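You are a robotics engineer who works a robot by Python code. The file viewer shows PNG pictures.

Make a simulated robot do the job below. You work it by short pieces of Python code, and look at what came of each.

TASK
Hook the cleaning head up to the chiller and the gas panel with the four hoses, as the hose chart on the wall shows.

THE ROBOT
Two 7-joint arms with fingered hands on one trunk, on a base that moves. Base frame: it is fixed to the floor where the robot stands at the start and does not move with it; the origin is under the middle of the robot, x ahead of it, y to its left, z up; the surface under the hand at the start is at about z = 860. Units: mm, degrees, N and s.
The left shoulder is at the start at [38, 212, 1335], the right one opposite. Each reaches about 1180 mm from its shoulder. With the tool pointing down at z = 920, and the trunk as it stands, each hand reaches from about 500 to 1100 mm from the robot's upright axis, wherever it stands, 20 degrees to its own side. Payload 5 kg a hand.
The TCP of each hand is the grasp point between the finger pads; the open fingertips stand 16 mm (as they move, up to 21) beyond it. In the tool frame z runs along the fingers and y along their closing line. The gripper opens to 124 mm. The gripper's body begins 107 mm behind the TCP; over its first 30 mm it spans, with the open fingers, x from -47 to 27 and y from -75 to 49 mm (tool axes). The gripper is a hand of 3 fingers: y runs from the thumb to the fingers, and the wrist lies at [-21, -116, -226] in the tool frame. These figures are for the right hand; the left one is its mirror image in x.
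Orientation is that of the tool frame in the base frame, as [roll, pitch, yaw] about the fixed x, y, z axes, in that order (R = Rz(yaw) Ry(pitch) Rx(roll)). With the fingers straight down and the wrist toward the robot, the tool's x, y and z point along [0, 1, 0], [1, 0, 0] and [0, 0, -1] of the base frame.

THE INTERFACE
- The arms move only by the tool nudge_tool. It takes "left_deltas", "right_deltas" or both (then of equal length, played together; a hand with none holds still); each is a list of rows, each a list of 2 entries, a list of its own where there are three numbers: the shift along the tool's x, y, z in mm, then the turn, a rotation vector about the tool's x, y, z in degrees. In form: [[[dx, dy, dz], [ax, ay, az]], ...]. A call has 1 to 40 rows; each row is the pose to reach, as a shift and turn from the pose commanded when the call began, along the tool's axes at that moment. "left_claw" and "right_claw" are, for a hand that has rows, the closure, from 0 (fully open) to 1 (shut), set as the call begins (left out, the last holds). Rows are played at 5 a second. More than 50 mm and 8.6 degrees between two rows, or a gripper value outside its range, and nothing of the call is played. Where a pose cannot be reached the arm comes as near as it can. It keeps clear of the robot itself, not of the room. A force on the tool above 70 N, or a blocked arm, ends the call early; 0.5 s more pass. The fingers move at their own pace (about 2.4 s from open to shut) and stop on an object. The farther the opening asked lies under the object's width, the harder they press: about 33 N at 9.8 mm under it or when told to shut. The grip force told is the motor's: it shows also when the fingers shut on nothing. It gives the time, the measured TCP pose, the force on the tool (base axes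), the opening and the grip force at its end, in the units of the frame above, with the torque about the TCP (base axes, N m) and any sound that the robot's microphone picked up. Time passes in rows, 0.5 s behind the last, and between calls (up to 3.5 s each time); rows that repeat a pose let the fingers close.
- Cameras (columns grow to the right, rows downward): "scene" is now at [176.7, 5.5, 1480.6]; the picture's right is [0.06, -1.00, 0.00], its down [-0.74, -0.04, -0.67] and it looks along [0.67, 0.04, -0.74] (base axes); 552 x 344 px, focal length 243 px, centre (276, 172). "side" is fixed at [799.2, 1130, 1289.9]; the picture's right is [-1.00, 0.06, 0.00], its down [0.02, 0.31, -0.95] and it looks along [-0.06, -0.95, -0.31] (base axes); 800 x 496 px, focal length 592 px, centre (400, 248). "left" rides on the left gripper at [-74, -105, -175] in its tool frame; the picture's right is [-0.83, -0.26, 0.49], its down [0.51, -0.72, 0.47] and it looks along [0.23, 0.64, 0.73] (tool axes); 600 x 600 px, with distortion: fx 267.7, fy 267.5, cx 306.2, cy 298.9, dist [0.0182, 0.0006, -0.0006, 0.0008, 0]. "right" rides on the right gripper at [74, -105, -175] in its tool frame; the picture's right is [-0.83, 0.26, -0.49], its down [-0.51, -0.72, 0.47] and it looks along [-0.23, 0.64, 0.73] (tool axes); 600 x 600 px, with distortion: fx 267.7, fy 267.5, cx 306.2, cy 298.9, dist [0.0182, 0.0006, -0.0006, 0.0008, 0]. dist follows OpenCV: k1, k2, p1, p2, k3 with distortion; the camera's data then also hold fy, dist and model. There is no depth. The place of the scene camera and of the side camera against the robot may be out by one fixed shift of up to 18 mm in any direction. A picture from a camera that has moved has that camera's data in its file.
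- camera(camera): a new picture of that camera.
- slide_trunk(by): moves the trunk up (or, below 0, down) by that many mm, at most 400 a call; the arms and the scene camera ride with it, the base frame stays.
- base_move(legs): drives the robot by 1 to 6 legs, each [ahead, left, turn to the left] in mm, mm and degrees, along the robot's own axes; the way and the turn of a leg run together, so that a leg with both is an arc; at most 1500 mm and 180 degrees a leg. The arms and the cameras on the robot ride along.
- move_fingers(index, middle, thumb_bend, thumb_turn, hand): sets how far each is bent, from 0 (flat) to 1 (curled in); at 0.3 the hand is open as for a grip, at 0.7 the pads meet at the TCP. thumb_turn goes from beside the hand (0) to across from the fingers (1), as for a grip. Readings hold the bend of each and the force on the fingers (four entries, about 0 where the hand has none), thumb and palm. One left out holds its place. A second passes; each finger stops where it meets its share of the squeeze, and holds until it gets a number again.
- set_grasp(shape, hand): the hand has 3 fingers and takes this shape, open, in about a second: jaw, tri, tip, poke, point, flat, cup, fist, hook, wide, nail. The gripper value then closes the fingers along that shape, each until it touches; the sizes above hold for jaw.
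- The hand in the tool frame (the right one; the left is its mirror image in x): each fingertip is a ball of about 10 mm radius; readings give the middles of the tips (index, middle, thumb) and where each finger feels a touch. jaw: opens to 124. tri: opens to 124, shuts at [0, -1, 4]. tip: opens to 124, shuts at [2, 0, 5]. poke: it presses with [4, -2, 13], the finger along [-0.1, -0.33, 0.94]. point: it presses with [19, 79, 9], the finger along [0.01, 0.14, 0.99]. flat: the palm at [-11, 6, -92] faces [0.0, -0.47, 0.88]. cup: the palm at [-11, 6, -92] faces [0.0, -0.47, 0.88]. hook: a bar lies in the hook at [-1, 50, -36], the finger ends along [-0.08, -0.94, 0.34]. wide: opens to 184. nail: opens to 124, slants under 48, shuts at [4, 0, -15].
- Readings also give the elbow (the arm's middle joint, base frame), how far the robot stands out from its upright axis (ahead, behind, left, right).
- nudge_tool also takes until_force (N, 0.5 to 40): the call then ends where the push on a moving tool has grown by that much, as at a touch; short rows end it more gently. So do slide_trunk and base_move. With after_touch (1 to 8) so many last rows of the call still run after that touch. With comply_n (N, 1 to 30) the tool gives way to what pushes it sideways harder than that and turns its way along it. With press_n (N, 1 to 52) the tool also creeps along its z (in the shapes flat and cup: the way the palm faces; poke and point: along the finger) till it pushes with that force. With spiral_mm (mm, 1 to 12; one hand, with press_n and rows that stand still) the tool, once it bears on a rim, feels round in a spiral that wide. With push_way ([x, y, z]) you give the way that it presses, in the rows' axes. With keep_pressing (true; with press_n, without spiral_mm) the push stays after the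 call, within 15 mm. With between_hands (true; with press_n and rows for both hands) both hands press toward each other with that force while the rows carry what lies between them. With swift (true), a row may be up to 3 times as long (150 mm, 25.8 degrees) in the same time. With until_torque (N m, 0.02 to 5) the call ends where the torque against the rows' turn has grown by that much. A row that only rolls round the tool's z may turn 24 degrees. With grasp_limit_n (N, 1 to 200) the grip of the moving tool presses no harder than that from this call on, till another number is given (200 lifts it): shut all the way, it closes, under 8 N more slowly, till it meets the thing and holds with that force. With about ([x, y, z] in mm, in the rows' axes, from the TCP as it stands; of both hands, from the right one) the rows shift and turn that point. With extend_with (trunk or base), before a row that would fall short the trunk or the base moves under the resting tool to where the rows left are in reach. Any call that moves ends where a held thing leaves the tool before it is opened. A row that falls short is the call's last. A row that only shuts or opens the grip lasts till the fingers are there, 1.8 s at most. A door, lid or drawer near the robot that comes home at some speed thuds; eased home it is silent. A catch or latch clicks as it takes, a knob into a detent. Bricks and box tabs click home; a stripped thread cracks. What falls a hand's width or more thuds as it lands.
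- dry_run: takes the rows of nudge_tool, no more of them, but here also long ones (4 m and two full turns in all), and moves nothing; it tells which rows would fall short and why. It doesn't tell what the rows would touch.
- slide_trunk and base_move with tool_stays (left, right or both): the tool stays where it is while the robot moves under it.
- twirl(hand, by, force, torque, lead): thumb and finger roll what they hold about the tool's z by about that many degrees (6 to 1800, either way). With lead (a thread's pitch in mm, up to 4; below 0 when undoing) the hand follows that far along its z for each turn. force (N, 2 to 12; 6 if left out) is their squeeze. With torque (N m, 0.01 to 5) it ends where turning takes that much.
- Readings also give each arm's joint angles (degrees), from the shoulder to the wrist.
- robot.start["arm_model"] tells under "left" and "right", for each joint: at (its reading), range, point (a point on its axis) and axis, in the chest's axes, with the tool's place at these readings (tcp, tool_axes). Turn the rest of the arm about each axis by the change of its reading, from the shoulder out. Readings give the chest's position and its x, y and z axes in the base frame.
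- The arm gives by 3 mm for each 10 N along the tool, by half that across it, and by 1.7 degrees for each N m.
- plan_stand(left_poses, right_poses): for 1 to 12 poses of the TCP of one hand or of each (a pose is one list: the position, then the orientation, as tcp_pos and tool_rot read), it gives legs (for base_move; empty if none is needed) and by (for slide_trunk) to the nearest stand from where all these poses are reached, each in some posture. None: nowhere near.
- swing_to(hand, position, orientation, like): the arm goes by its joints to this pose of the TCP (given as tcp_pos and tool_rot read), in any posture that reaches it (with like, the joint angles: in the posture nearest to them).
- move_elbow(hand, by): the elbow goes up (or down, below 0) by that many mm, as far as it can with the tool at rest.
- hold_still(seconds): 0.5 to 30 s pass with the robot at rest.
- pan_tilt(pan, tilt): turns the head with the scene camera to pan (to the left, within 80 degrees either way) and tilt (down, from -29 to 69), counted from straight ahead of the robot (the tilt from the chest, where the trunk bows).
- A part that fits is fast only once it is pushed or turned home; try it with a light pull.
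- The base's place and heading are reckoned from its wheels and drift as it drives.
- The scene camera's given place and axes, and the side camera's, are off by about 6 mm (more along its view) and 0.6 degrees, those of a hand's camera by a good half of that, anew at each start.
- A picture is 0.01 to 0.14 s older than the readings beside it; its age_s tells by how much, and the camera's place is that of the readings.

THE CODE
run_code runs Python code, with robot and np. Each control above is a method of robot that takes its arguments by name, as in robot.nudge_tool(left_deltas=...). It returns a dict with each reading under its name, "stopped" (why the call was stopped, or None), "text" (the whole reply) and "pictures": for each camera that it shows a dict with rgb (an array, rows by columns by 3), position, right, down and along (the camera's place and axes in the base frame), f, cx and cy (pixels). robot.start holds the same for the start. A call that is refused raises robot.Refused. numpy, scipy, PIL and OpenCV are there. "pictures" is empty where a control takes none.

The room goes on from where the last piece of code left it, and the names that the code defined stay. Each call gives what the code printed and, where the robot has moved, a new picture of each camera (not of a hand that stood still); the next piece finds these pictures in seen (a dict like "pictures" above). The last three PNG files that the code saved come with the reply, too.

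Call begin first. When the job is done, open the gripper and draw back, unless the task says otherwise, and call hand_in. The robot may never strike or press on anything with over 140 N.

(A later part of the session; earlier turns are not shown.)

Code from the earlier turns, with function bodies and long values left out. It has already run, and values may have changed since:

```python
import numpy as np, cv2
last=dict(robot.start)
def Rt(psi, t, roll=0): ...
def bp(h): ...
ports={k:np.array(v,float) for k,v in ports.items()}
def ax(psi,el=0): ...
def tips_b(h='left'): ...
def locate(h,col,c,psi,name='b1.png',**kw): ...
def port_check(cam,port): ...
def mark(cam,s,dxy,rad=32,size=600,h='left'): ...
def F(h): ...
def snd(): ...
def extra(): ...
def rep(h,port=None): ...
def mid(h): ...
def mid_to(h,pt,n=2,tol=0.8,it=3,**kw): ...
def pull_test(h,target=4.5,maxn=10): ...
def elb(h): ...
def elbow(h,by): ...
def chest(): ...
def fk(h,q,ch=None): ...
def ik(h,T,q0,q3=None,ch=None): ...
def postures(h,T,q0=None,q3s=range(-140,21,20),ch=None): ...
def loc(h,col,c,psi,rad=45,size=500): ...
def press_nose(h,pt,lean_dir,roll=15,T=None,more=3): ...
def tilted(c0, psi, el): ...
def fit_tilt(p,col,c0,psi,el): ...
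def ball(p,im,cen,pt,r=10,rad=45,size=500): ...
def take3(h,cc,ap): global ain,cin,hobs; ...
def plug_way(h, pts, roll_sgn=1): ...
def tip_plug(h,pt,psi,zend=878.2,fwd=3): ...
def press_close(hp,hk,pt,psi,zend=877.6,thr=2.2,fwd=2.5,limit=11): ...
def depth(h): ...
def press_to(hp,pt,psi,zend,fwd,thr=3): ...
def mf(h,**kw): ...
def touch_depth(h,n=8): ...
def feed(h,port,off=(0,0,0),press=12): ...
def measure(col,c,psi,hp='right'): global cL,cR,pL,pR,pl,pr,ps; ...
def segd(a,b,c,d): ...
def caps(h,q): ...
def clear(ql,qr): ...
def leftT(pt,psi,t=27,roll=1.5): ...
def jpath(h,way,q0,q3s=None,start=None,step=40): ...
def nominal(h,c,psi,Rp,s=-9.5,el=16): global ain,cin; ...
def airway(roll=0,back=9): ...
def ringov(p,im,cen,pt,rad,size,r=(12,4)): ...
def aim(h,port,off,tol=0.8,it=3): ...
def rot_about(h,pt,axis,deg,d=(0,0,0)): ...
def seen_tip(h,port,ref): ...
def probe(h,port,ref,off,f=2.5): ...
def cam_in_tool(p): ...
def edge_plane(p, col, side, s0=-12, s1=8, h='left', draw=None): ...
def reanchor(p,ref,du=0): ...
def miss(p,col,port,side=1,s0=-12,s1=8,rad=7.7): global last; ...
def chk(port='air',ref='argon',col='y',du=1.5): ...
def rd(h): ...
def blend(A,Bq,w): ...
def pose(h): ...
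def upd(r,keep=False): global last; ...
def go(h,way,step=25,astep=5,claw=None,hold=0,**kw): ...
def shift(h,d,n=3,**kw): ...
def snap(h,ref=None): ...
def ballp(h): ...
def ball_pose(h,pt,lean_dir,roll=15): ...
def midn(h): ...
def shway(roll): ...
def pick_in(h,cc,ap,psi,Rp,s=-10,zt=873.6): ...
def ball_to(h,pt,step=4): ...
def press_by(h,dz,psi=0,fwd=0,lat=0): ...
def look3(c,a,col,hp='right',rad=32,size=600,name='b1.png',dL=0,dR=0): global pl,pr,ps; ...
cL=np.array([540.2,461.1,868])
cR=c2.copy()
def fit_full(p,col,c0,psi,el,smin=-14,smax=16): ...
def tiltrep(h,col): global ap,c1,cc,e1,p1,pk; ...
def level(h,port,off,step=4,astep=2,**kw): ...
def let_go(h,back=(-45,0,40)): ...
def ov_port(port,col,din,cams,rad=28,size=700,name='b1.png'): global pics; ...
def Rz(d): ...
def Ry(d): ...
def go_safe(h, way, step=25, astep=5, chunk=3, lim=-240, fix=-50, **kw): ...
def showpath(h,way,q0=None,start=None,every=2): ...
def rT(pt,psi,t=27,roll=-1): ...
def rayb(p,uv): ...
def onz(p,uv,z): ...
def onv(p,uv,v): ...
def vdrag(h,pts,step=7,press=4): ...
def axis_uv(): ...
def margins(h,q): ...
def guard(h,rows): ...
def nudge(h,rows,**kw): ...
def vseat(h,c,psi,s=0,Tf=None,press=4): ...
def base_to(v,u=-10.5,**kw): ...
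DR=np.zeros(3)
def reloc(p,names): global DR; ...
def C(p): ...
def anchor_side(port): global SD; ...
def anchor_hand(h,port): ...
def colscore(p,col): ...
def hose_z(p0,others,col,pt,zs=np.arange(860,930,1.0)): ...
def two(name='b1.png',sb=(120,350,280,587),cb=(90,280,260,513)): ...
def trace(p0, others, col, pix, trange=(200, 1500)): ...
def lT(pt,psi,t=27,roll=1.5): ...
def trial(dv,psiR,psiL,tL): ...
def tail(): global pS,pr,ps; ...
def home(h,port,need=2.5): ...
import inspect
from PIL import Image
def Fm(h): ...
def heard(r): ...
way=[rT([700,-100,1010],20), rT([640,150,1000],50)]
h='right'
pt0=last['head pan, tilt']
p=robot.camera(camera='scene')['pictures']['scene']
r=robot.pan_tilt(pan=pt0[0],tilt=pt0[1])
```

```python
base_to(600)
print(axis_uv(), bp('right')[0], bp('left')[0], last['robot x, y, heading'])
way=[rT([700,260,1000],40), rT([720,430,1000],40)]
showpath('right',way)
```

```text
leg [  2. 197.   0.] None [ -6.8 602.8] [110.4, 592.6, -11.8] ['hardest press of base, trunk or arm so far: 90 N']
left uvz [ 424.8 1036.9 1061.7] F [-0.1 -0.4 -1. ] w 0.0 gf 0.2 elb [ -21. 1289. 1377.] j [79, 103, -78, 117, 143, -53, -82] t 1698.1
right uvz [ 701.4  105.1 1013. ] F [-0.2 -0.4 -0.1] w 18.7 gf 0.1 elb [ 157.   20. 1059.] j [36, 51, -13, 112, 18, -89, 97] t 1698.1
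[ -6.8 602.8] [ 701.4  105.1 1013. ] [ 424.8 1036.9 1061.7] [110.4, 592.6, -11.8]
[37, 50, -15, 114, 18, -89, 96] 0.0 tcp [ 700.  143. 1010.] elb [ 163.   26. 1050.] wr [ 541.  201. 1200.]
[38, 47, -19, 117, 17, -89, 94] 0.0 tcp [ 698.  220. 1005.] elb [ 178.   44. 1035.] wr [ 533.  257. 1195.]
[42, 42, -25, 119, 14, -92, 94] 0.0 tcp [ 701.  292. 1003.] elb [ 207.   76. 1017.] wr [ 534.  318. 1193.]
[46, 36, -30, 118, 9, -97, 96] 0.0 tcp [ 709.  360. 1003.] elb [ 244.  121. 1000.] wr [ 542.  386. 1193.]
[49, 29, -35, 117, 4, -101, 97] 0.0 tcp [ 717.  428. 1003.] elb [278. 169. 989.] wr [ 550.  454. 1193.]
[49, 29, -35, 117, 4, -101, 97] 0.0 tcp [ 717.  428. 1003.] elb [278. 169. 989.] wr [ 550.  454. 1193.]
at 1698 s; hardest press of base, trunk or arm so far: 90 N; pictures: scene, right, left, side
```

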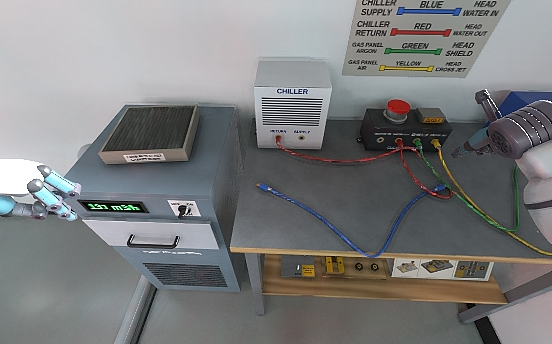

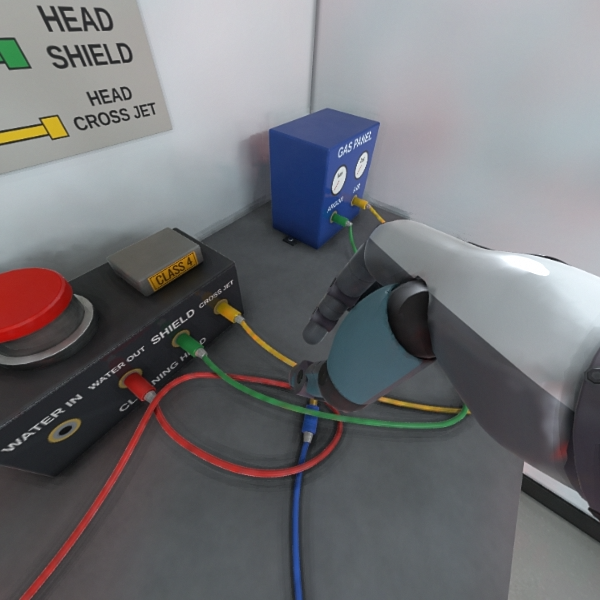

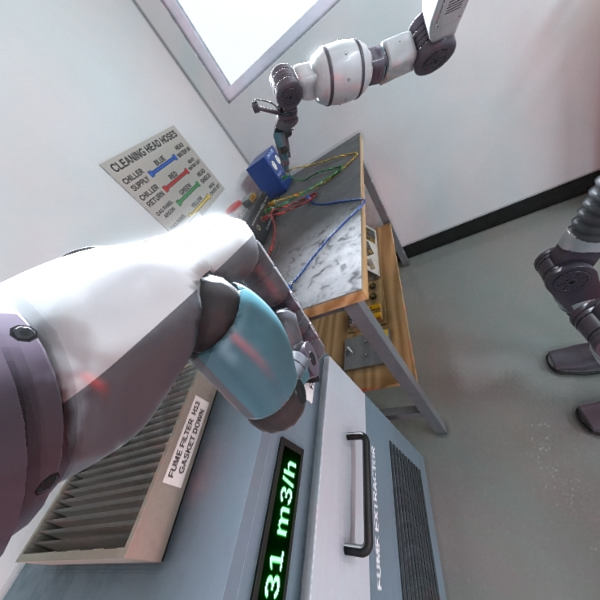

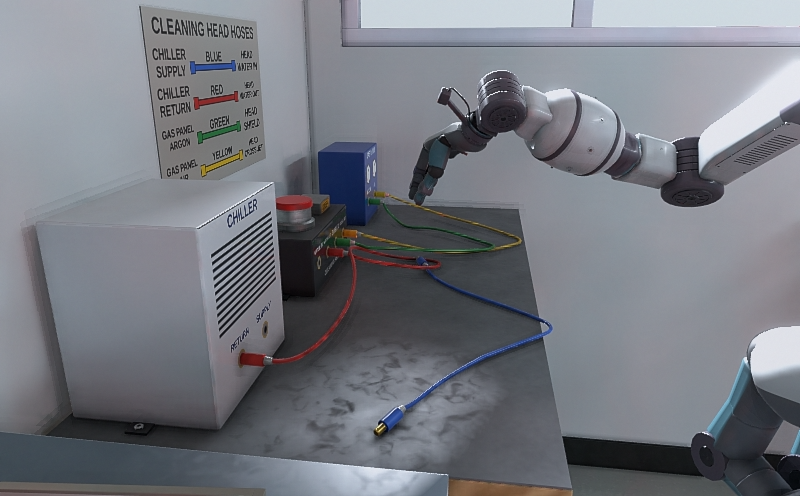

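```python
h='right'
way=[rT([690,260,1000],35), rT([690,440,1000],35)]
go(h,way)
SD=np.zeros(3); reloc(snap('right'),('sup','win'))
print(DR, ports['sup'], ports['win'])
```

```text
sup [-0.3 -9.   0. ] 0.94
win [-0.3 -8.7  0. ] 0.82
[-0.3 -8.9  0. ] [864.6 546.4 913.8] [866.5 264.5 913.9]
at 1702 s; hardest press of base, trunk or arm so far: 90 N; pictures: scene, right, side
```

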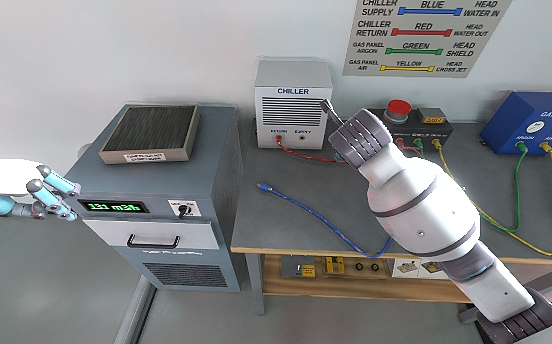

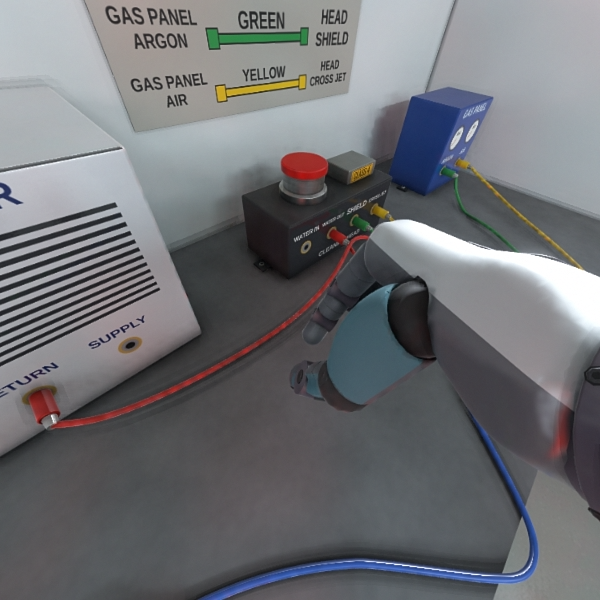

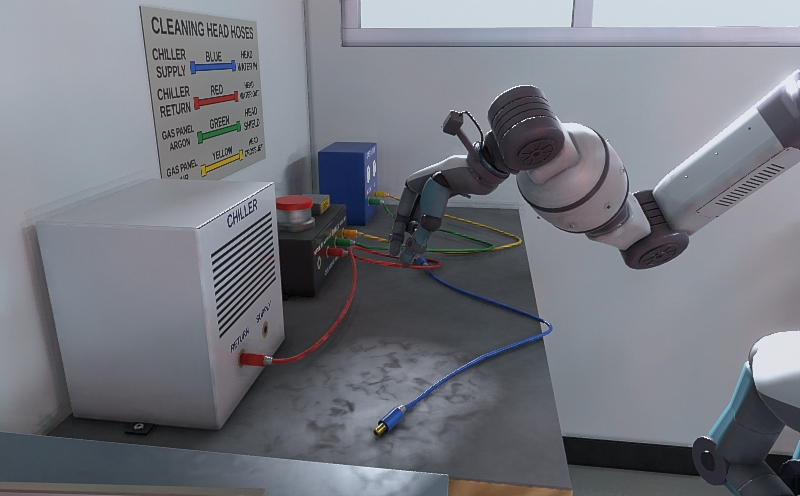

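```python
h='right'
c=np.array([668,661,868.]); psi=65
way=[rT([680,560,980],55), rT([c[0],c[1],925],psi)]
showpath(h,way)
print(last['right_joint angles'],elb(h))
def arm_report(h,way,q0=None,start=None):
    pass
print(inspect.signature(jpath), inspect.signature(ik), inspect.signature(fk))
Tp=ball_pose('left',c+36*ax(psi)+[0,0,37],max(psi,70),15)
print(Tp)
showpath('left',[(Tp[0]+[0,100,100],Tp[1]),Tp])
```

```text
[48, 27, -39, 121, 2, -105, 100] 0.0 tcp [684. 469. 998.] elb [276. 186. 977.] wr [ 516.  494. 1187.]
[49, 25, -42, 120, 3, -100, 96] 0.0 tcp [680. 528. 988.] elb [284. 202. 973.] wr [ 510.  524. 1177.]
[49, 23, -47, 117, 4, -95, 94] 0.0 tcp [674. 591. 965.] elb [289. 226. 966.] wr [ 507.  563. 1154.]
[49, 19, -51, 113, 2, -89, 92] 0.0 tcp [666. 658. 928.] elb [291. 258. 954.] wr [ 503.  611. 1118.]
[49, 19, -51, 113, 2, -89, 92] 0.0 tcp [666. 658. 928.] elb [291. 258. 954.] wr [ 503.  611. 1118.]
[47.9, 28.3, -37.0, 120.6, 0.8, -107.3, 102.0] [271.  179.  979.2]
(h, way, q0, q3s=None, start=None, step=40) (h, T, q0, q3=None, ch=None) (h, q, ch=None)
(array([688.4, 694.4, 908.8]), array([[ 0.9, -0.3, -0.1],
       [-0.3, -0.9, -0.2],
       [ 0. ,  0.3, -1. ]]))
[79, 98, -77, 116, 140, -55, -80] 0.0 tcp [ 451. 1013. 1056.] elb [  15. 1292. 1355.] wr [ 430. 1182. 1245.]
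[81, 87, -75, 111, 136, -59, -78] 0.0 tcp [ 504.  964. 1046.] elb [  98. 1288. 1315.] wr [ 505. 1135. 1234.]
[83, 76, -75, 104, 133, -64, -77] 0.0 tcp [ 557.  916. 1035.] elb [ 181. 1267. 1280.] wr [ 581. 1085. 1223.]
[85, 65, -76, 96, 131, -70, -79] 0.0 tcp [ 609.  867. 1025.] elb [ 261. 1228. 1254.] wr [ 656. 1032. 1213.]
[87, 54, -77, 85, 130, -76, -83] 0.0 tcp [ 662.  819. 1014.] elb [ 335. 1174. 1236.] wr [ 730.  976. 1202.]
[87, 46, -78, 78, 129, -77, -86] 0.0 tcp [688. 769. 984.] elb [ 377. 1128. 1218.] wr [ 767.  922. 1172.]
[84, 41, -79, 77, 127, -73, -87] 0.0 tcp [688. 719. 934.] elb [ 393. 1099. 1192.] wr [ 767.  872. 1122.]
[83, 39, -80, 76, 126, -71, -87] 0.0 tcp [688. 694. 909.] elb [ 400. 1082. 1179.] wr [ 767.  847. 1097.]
at 1702 s; hardest press of base, trunk or arm so far: 90 N; pictures: none, as the robot has not moved
```

```python
h='right'
elbow(h,60)
go(h,way,claw=0.84)
print(margins(h,np.array(last['right_joint angles'])))
c,psi,im=loc('right','b',c,psi)
print(c,psi)
(im if hasattr(im,'save') else Image.fromarray(im)).save('b1.png')
```

```text
right uvz [ 685.5  439.  1002.5] F [0.9 0.3 0.8] w 18.7 gf 0.1 elb [ 297.  130. 1036.] j [56, 36, -48, 120, 9, -106, 113] t 1703.2
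{'hip': 263, 'wall': 527, 'bench': 81}
right sees [667.8 670.5 868. ] 65.6 0.391
[667.8 670.5 868. ] 65.64222267255298
at 1706 s; hardest press of base, trunk or arm so far: 90 N; pictures: scene, right, side, b1.png
```

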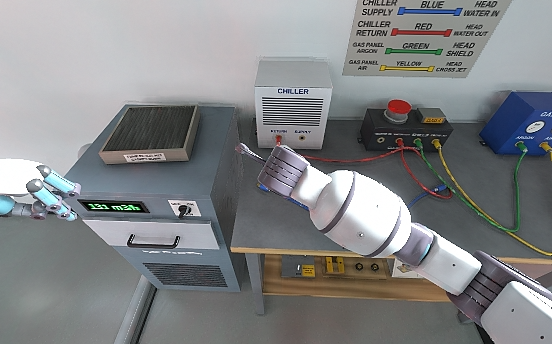

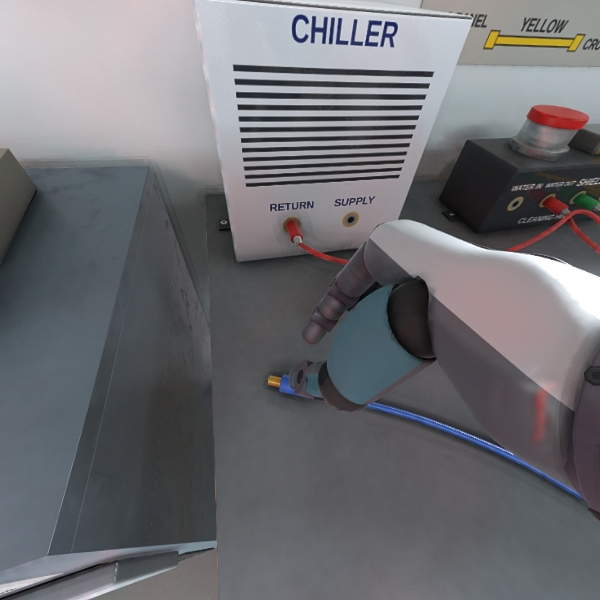

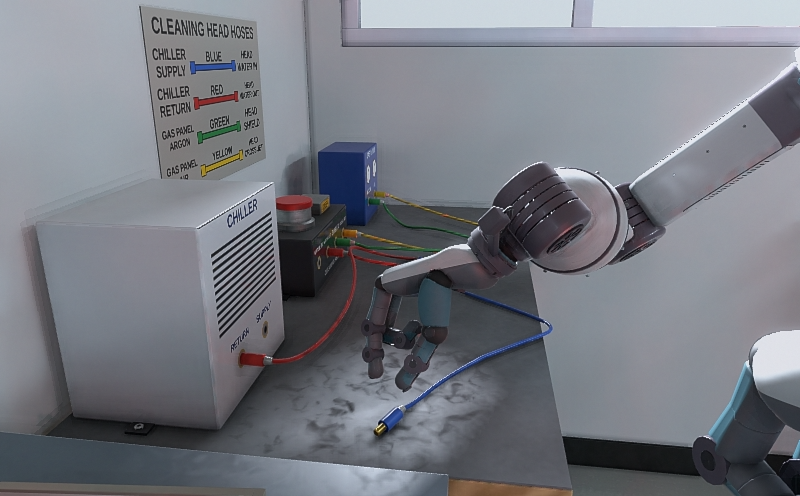

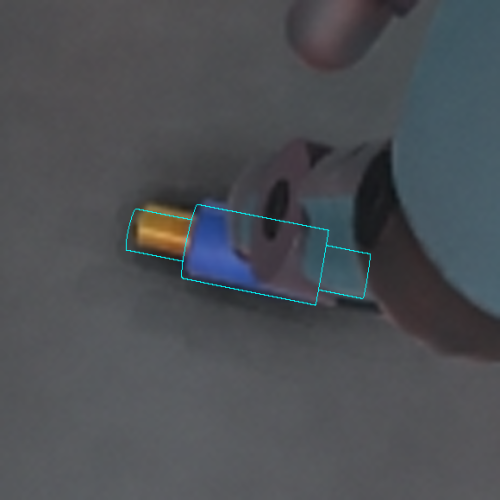

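```python
h='right'
a=ax(psi); nl=np.cross([0,0,1],a)
P=c-28*a+10*nl
go(h,[rT([P[0],P[1],920],psi)])
c,psi,im=loc('right','b',c,psi)
(im if hasattr(im,'save') else Image.fromarray(im)).save('b2.png')
Tp=ball_pose('left',c+36*ax(psi)+[0,0,37],max(psi,70),15)
go('left',[(Tp[0]+[0,100,100],Tp[1])])
print(clear(np.array(last['left_joint angles']),np.array(last['right_joint angles'])))
go('left',[Tp],step=15)
print(clear(np.array(last['left_joint angles']),np.array(last['right_joint angles'])))
measure('b',c,psi,'left')
print(cR,cL,psi)
```

```text
right sees [668.1 669.2 868. ] 66.3 0.16
102.46571789979222
-10.413462733200603
right sees [668. 669. 868.] 66.7 0.17
left sees [665.5 670.8 868. ] 61.9 0.21
ball [683.2 700.9 902.9]
[668. 669. 868.] [665.5 670.8 868. ] 66.31175935984552
at 1713 s; hardest press of base, trunk or arm so far: 90 N; pictures: scene, right, left, side, b2.png, b1.png
```

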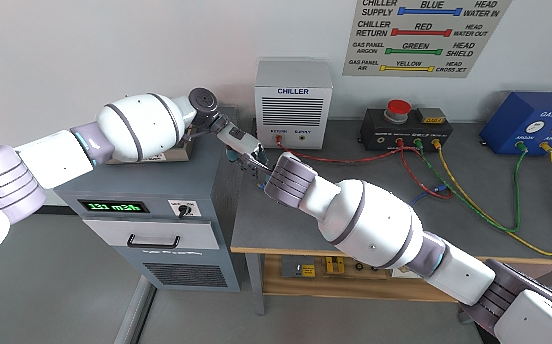

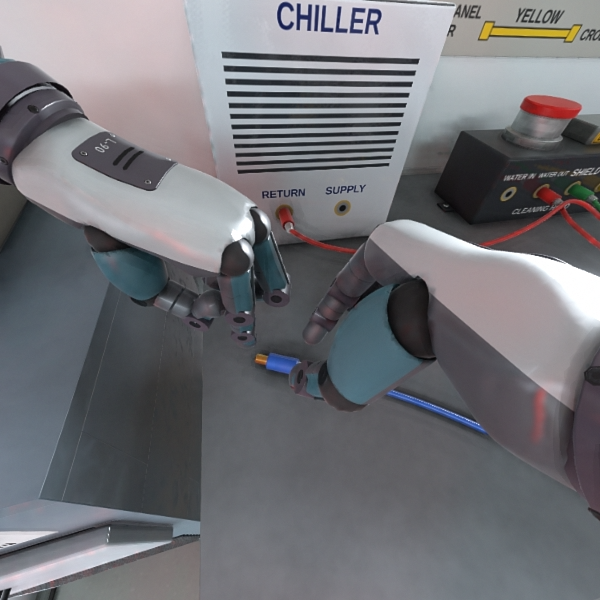

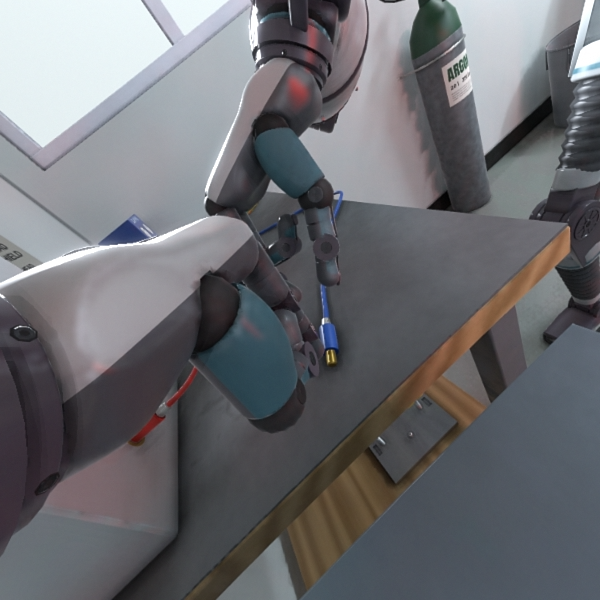

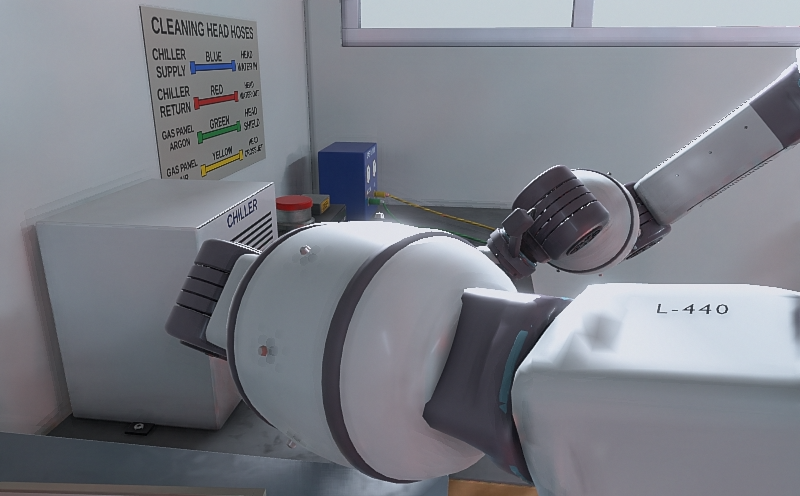

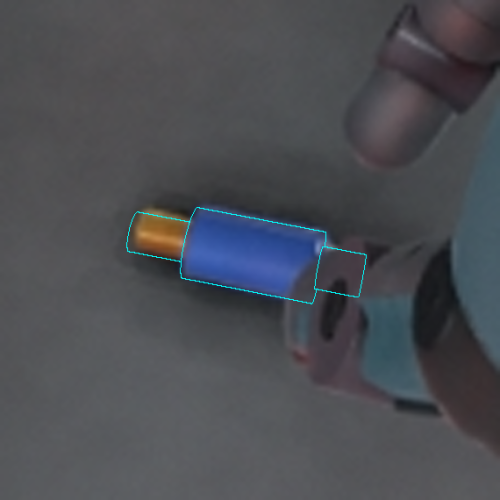

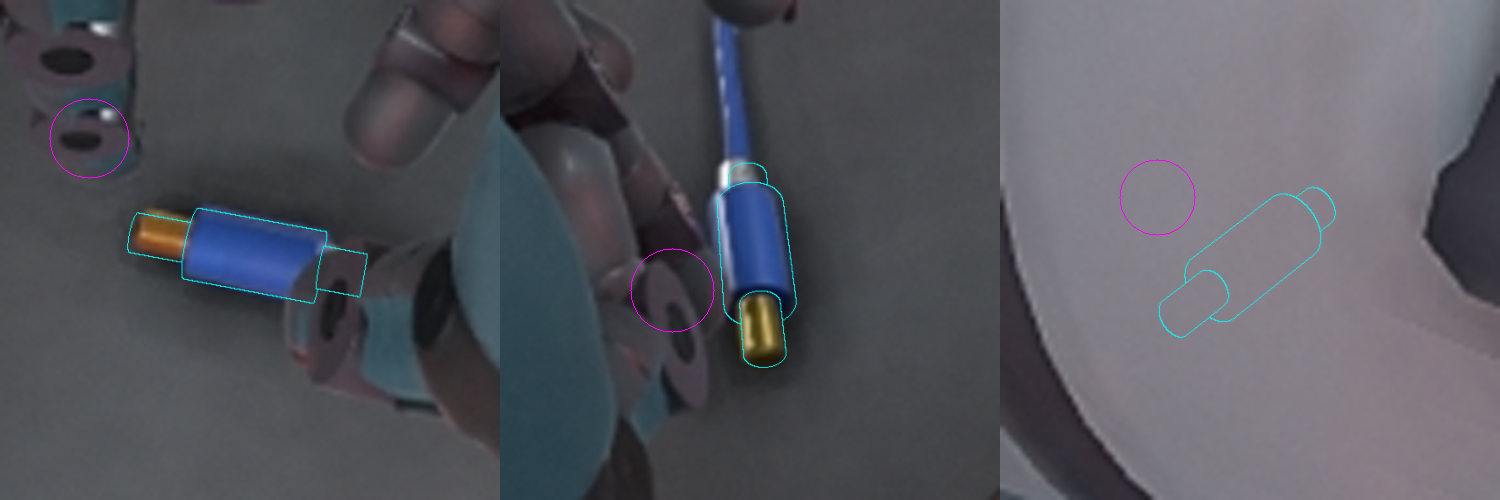

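```python
psi=65.5; a=ax(psi); col='b'
cc,ap=tilted(cR-2*a,psi,14)
pick_in('right',cc,ap,psi,Rt(psi,27,-1),s=-10.5)
ball_to('left',[*(cL+25.5*a)[:2],885])
look3(cR,a,col,'left',dL=cL-cR)
print(F('right'),F('left'),ballp('left'),tips_b('right'))
```

```text
pin [664.  660.  873.6] mid [664.  660.5 873.7] [662.5 660.7 873.8] F [ 0.8 -1.   1.6] [0.1, 0.1, 0.1, 0.0, 1.7, 0.0] 1
ball [675.2 694.1 885. ] [675.7 694.  885.3] 0.0
[-0.3 -1.1  1.4] [ 0.8 -0.  -0.4] [675.  694.5 885.2] [[679.9 652.1 873.8]
 [640.6 627.8 921.1]
 [644.8 668.9 873.7]]
at 1718 s; hardest press of base, trunk or arm so far: 90 N; pictures: scene, right, left, side, b1.png
```

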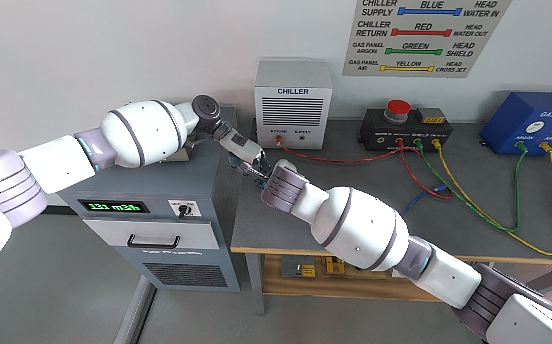

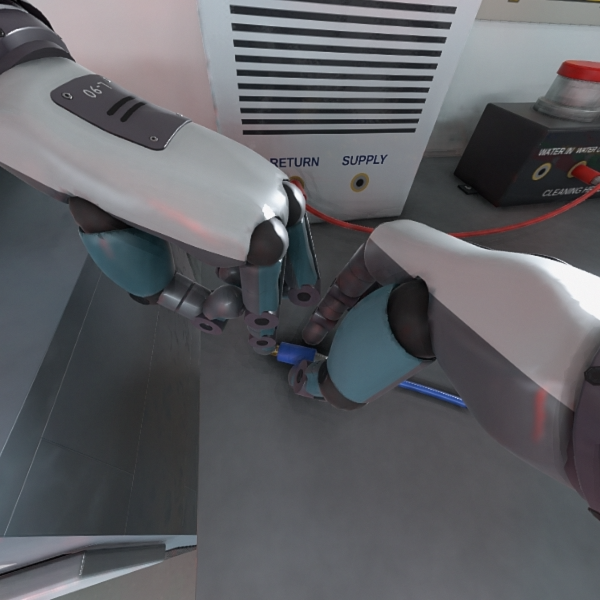

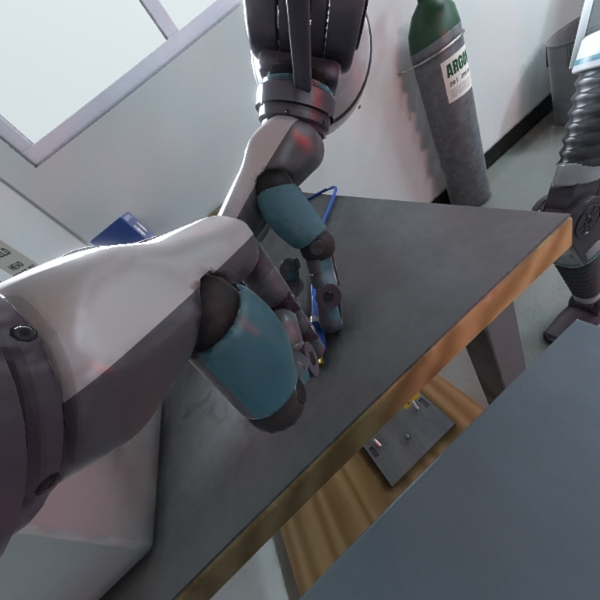

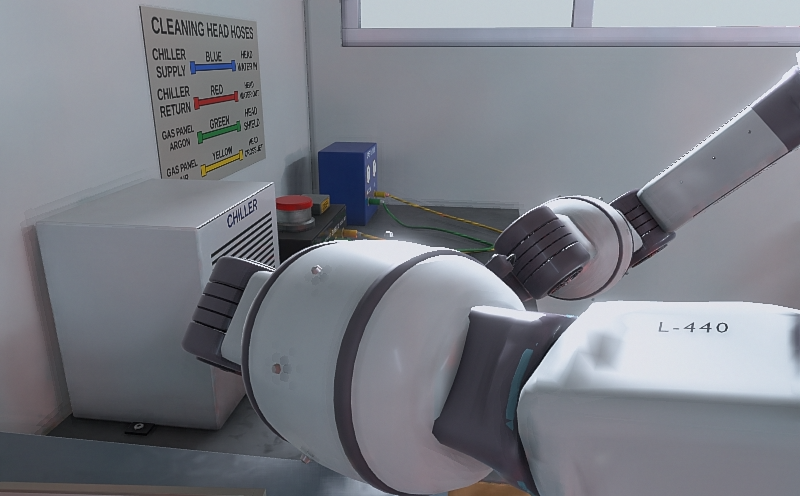

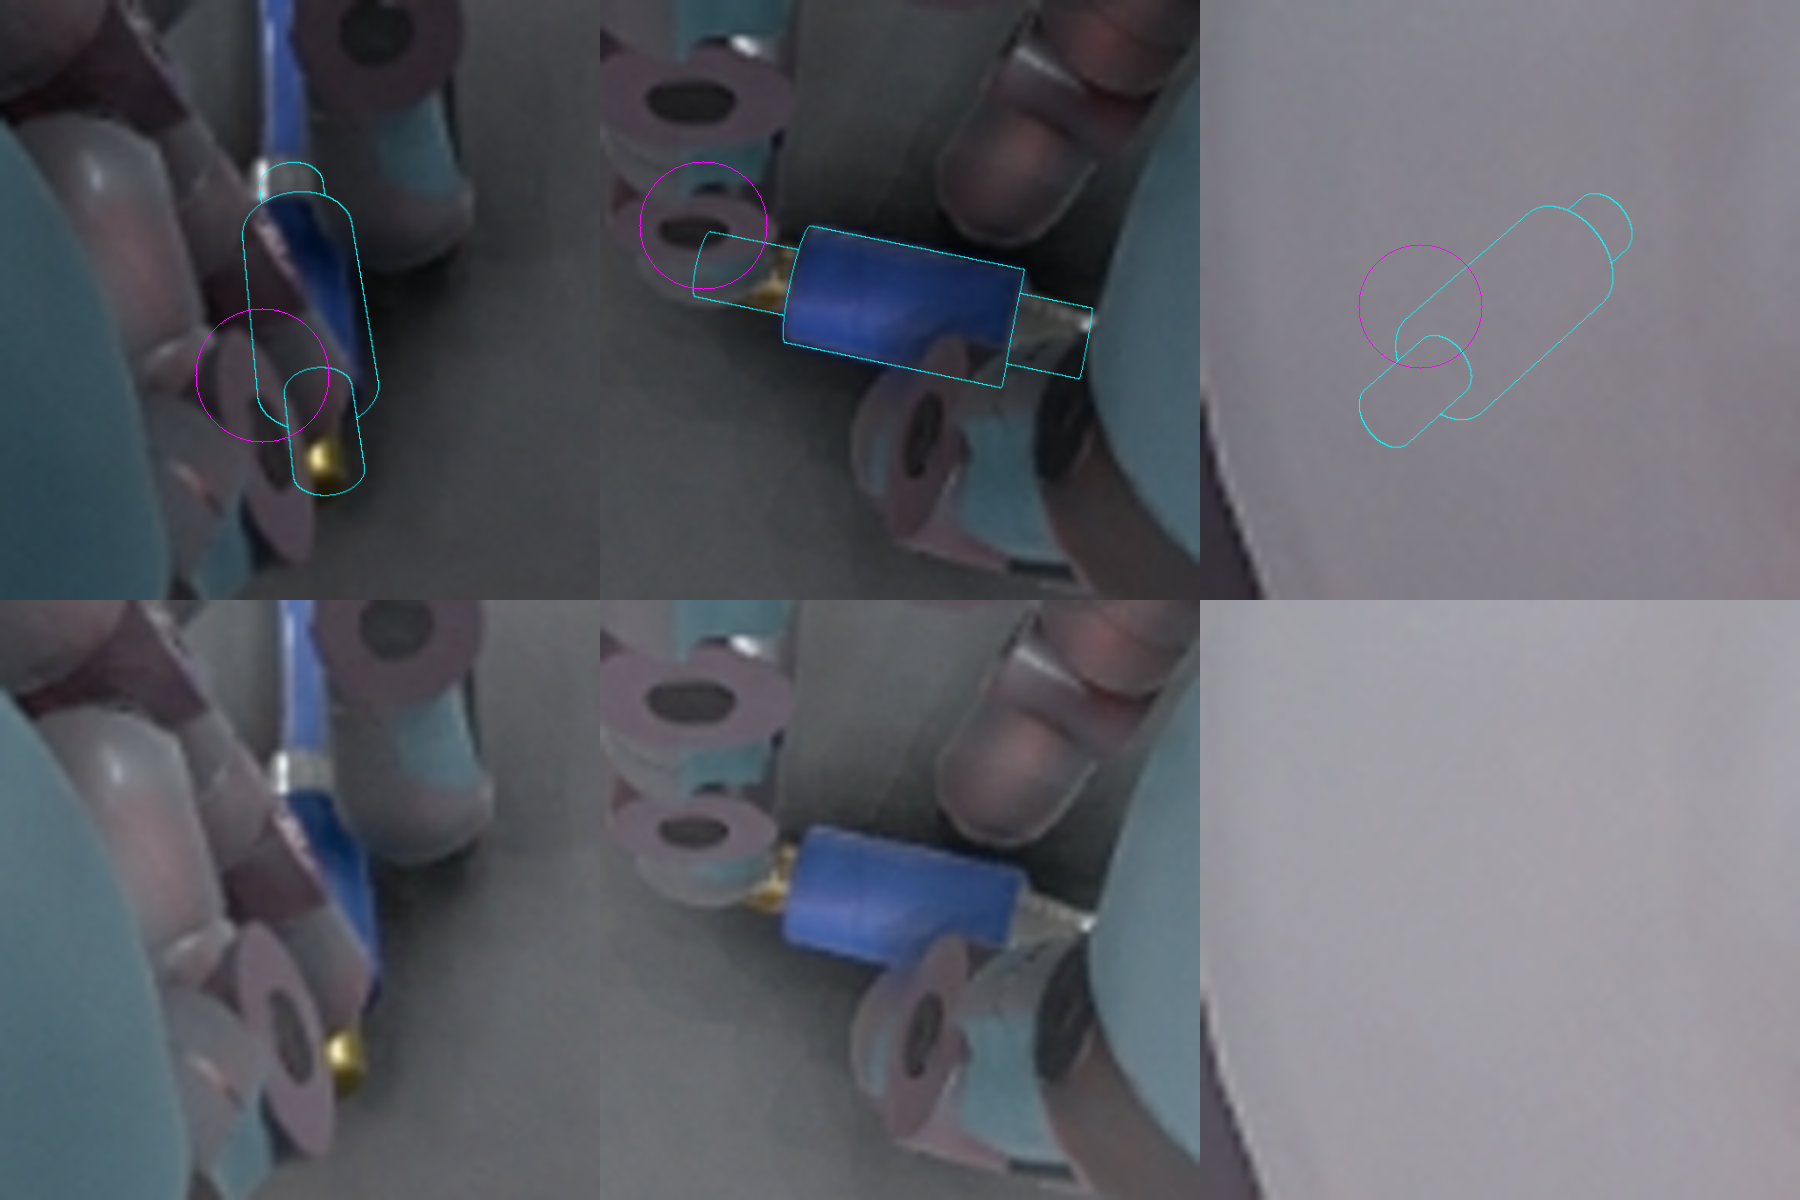

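```python
press_by('left',1.5,psi,lat=-0.8)
for i in range(7):
    press_by('left',1.2,psi)
    ff=last['left_finger forces'][0]
    print(ballp('left'),F('left'),ff)
    if ff>1.8 or F('left')[2]>2.2 or ballp('left')[2]<877.3: break
cc,ap=tilted(cR-2*a,psi,14)
look3(cc,ap,col,'left',dL=cL-cR)
```

```text
ball [675.7 694.2 883.9] f 0.0 [-0.1 -0.1 -0.8] [-4.1, 1.4, 4.0] []
ball [675.5 694.2 882.8] f 0.0 [-0.9 -0.3  0.2] [-4.1, 1.4, 4.0] []
[675.5 694.2 882.8] [-0.9 -0.3  0.2] 0.0
ball [675.2 694.1 881.6] f 0.0 [-0.  -0.3  0.1] [-4.1, 1.4, 4.0] []
[675.2 694.1 881.6] [-0.  -0.3  0.1] 0.0
ball [675.3 694.  880.3] f 0.0 [-0.   0.6  0.2] [-4.1, 1.4, 4.0] []
[675.3 694.  880.3] [-0.   0.6  0.2] 0.0
ball [675.2 694.2 879.1] f 2.9 [0.  0.8 3. ] [-5.0, 1.3, 4.2] ['left_touch: [[-2.0, 5.2, 14.0], -, -]']
[675.2 694.2 879.1] [0.  0.8 3. ] 2.9
at 1722 s; hardest press of base, trunk or arm so far: 90 N; pictures: scene, left, side, b1.png
```

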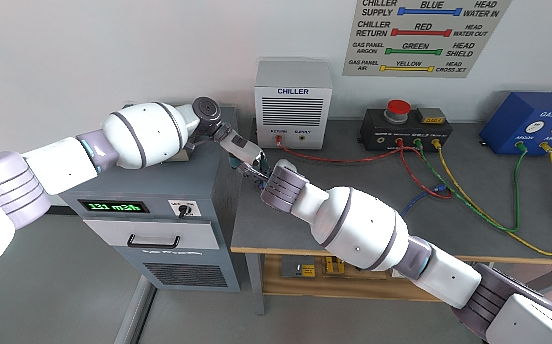

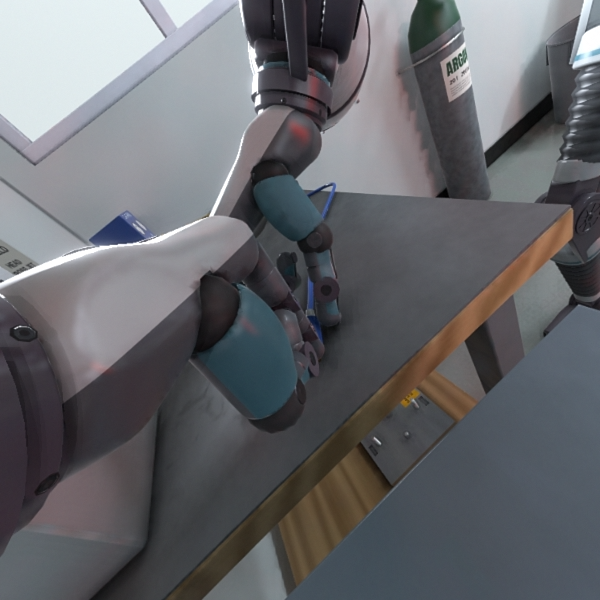

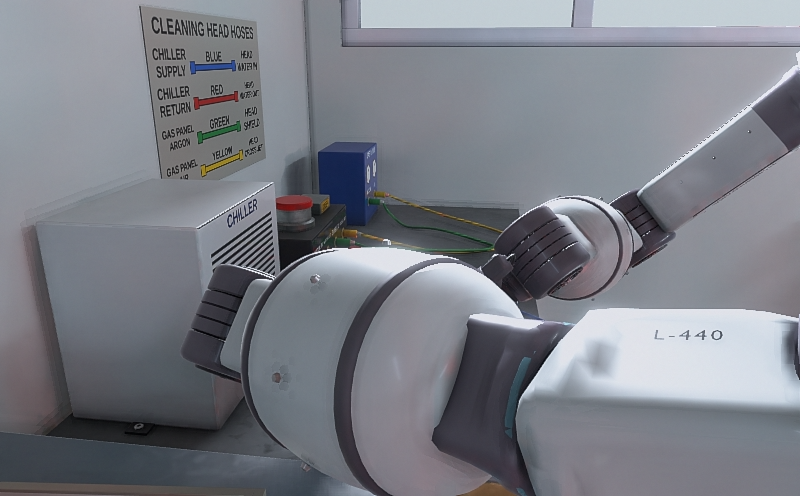

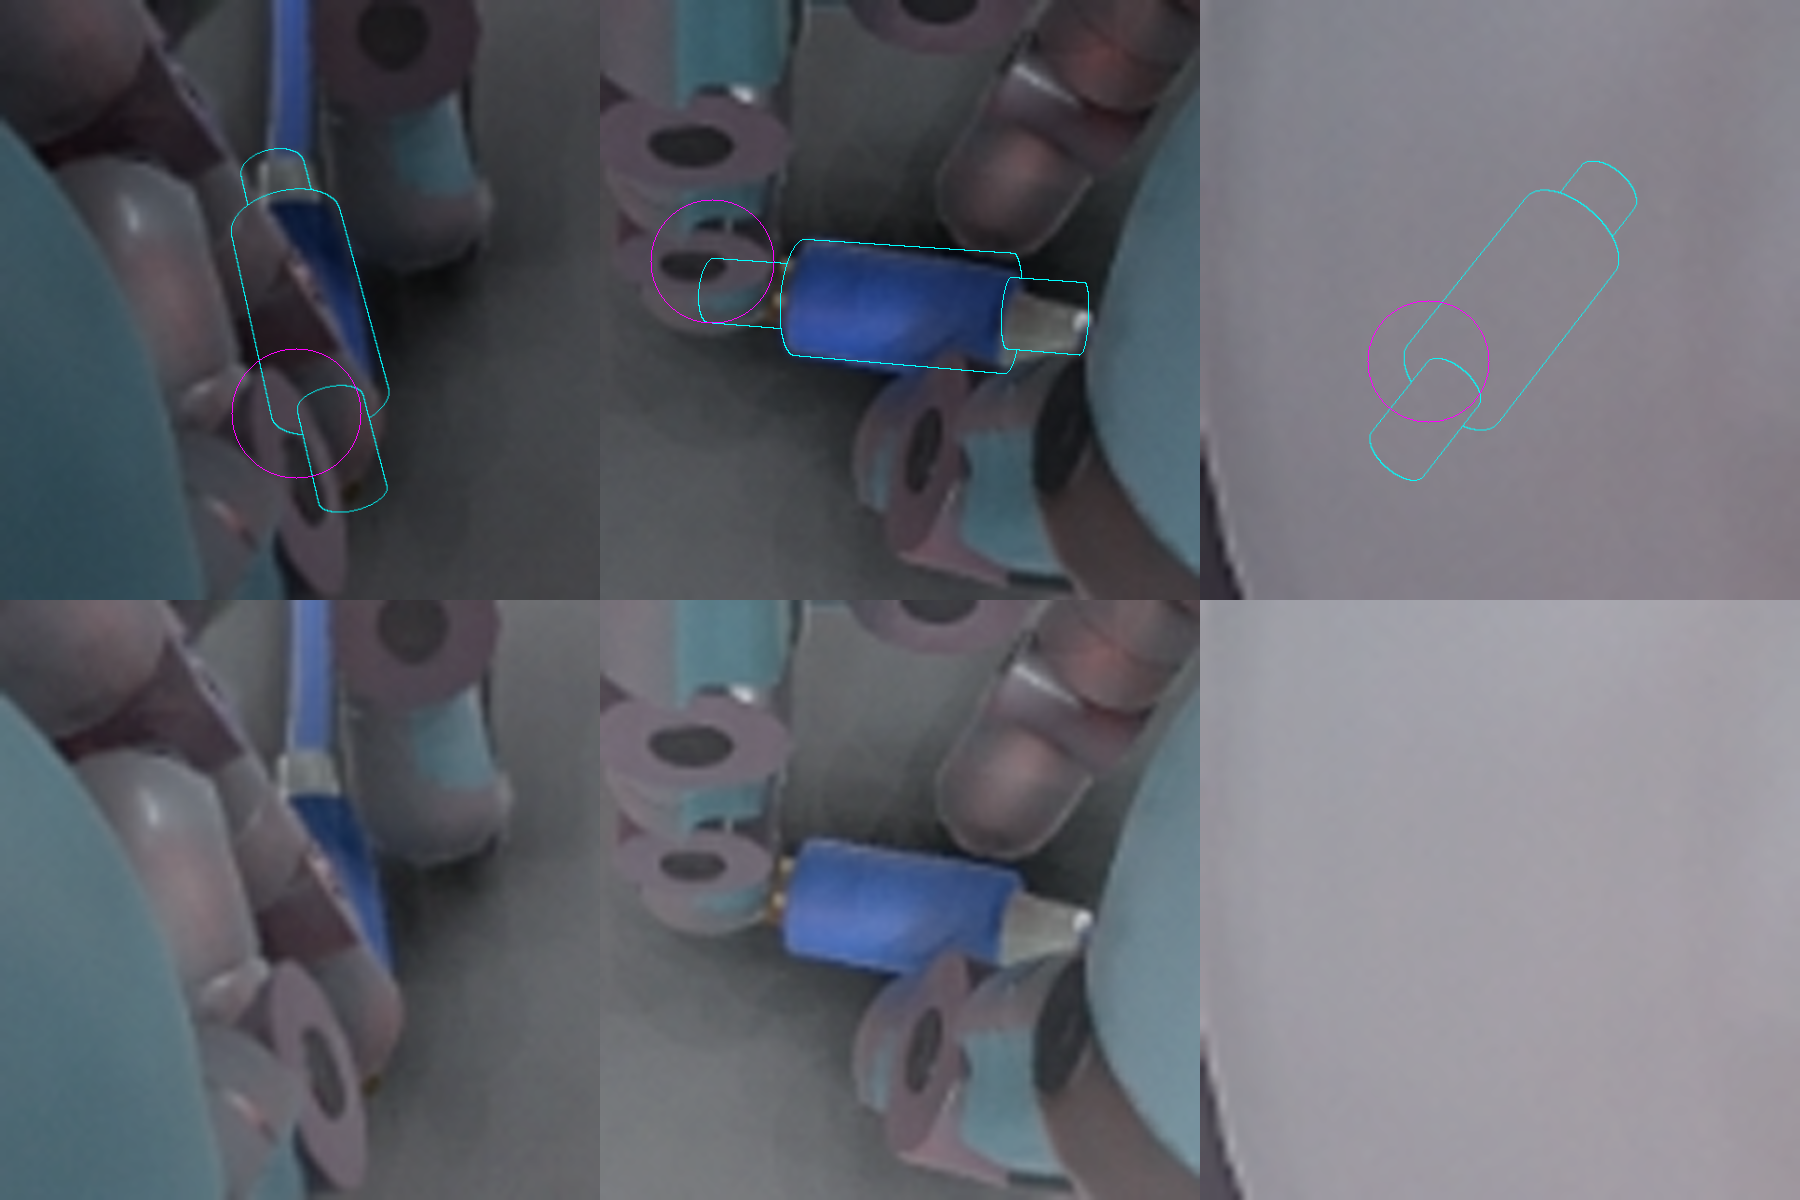

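```python
r=shift('right',[0,0,0],claw=1.0,grasp_limit_n=14,n=3)
print(last['right_fingertips'],last.get('right_touch'),last['right_finger forces'],F('right'),last['left_finger forces'])
take3('right',cc,ap)
print(depth('right'))
look3(cc,ap,col,'left',dL=cL-cR)
```

```text
[[3.0, 15.0, 5.6], [-12.9, -4.2, -69.9], [0.6, -16.3, 3.8]] [[1.0, 7.9, 7.3], None, [-2.1, -8.4, 6.1]] [6.5, 0.1, 0.0, 0.0, 7.4, 0.0] [-0.2 -0.2  0.7] [2.3, 0.0, 0.0, 0.1, 0.0, 0.0]
cin [ 9.1 -0.6 11.1] [0.753, -0.077, 0.654]
pinch at s=-9.7, axis outward of tip centres by 0.1
None
at 1723 s; hardest press of base, trunk or arm so far: 90 N; pictures: scene, right, side, b1.png
```

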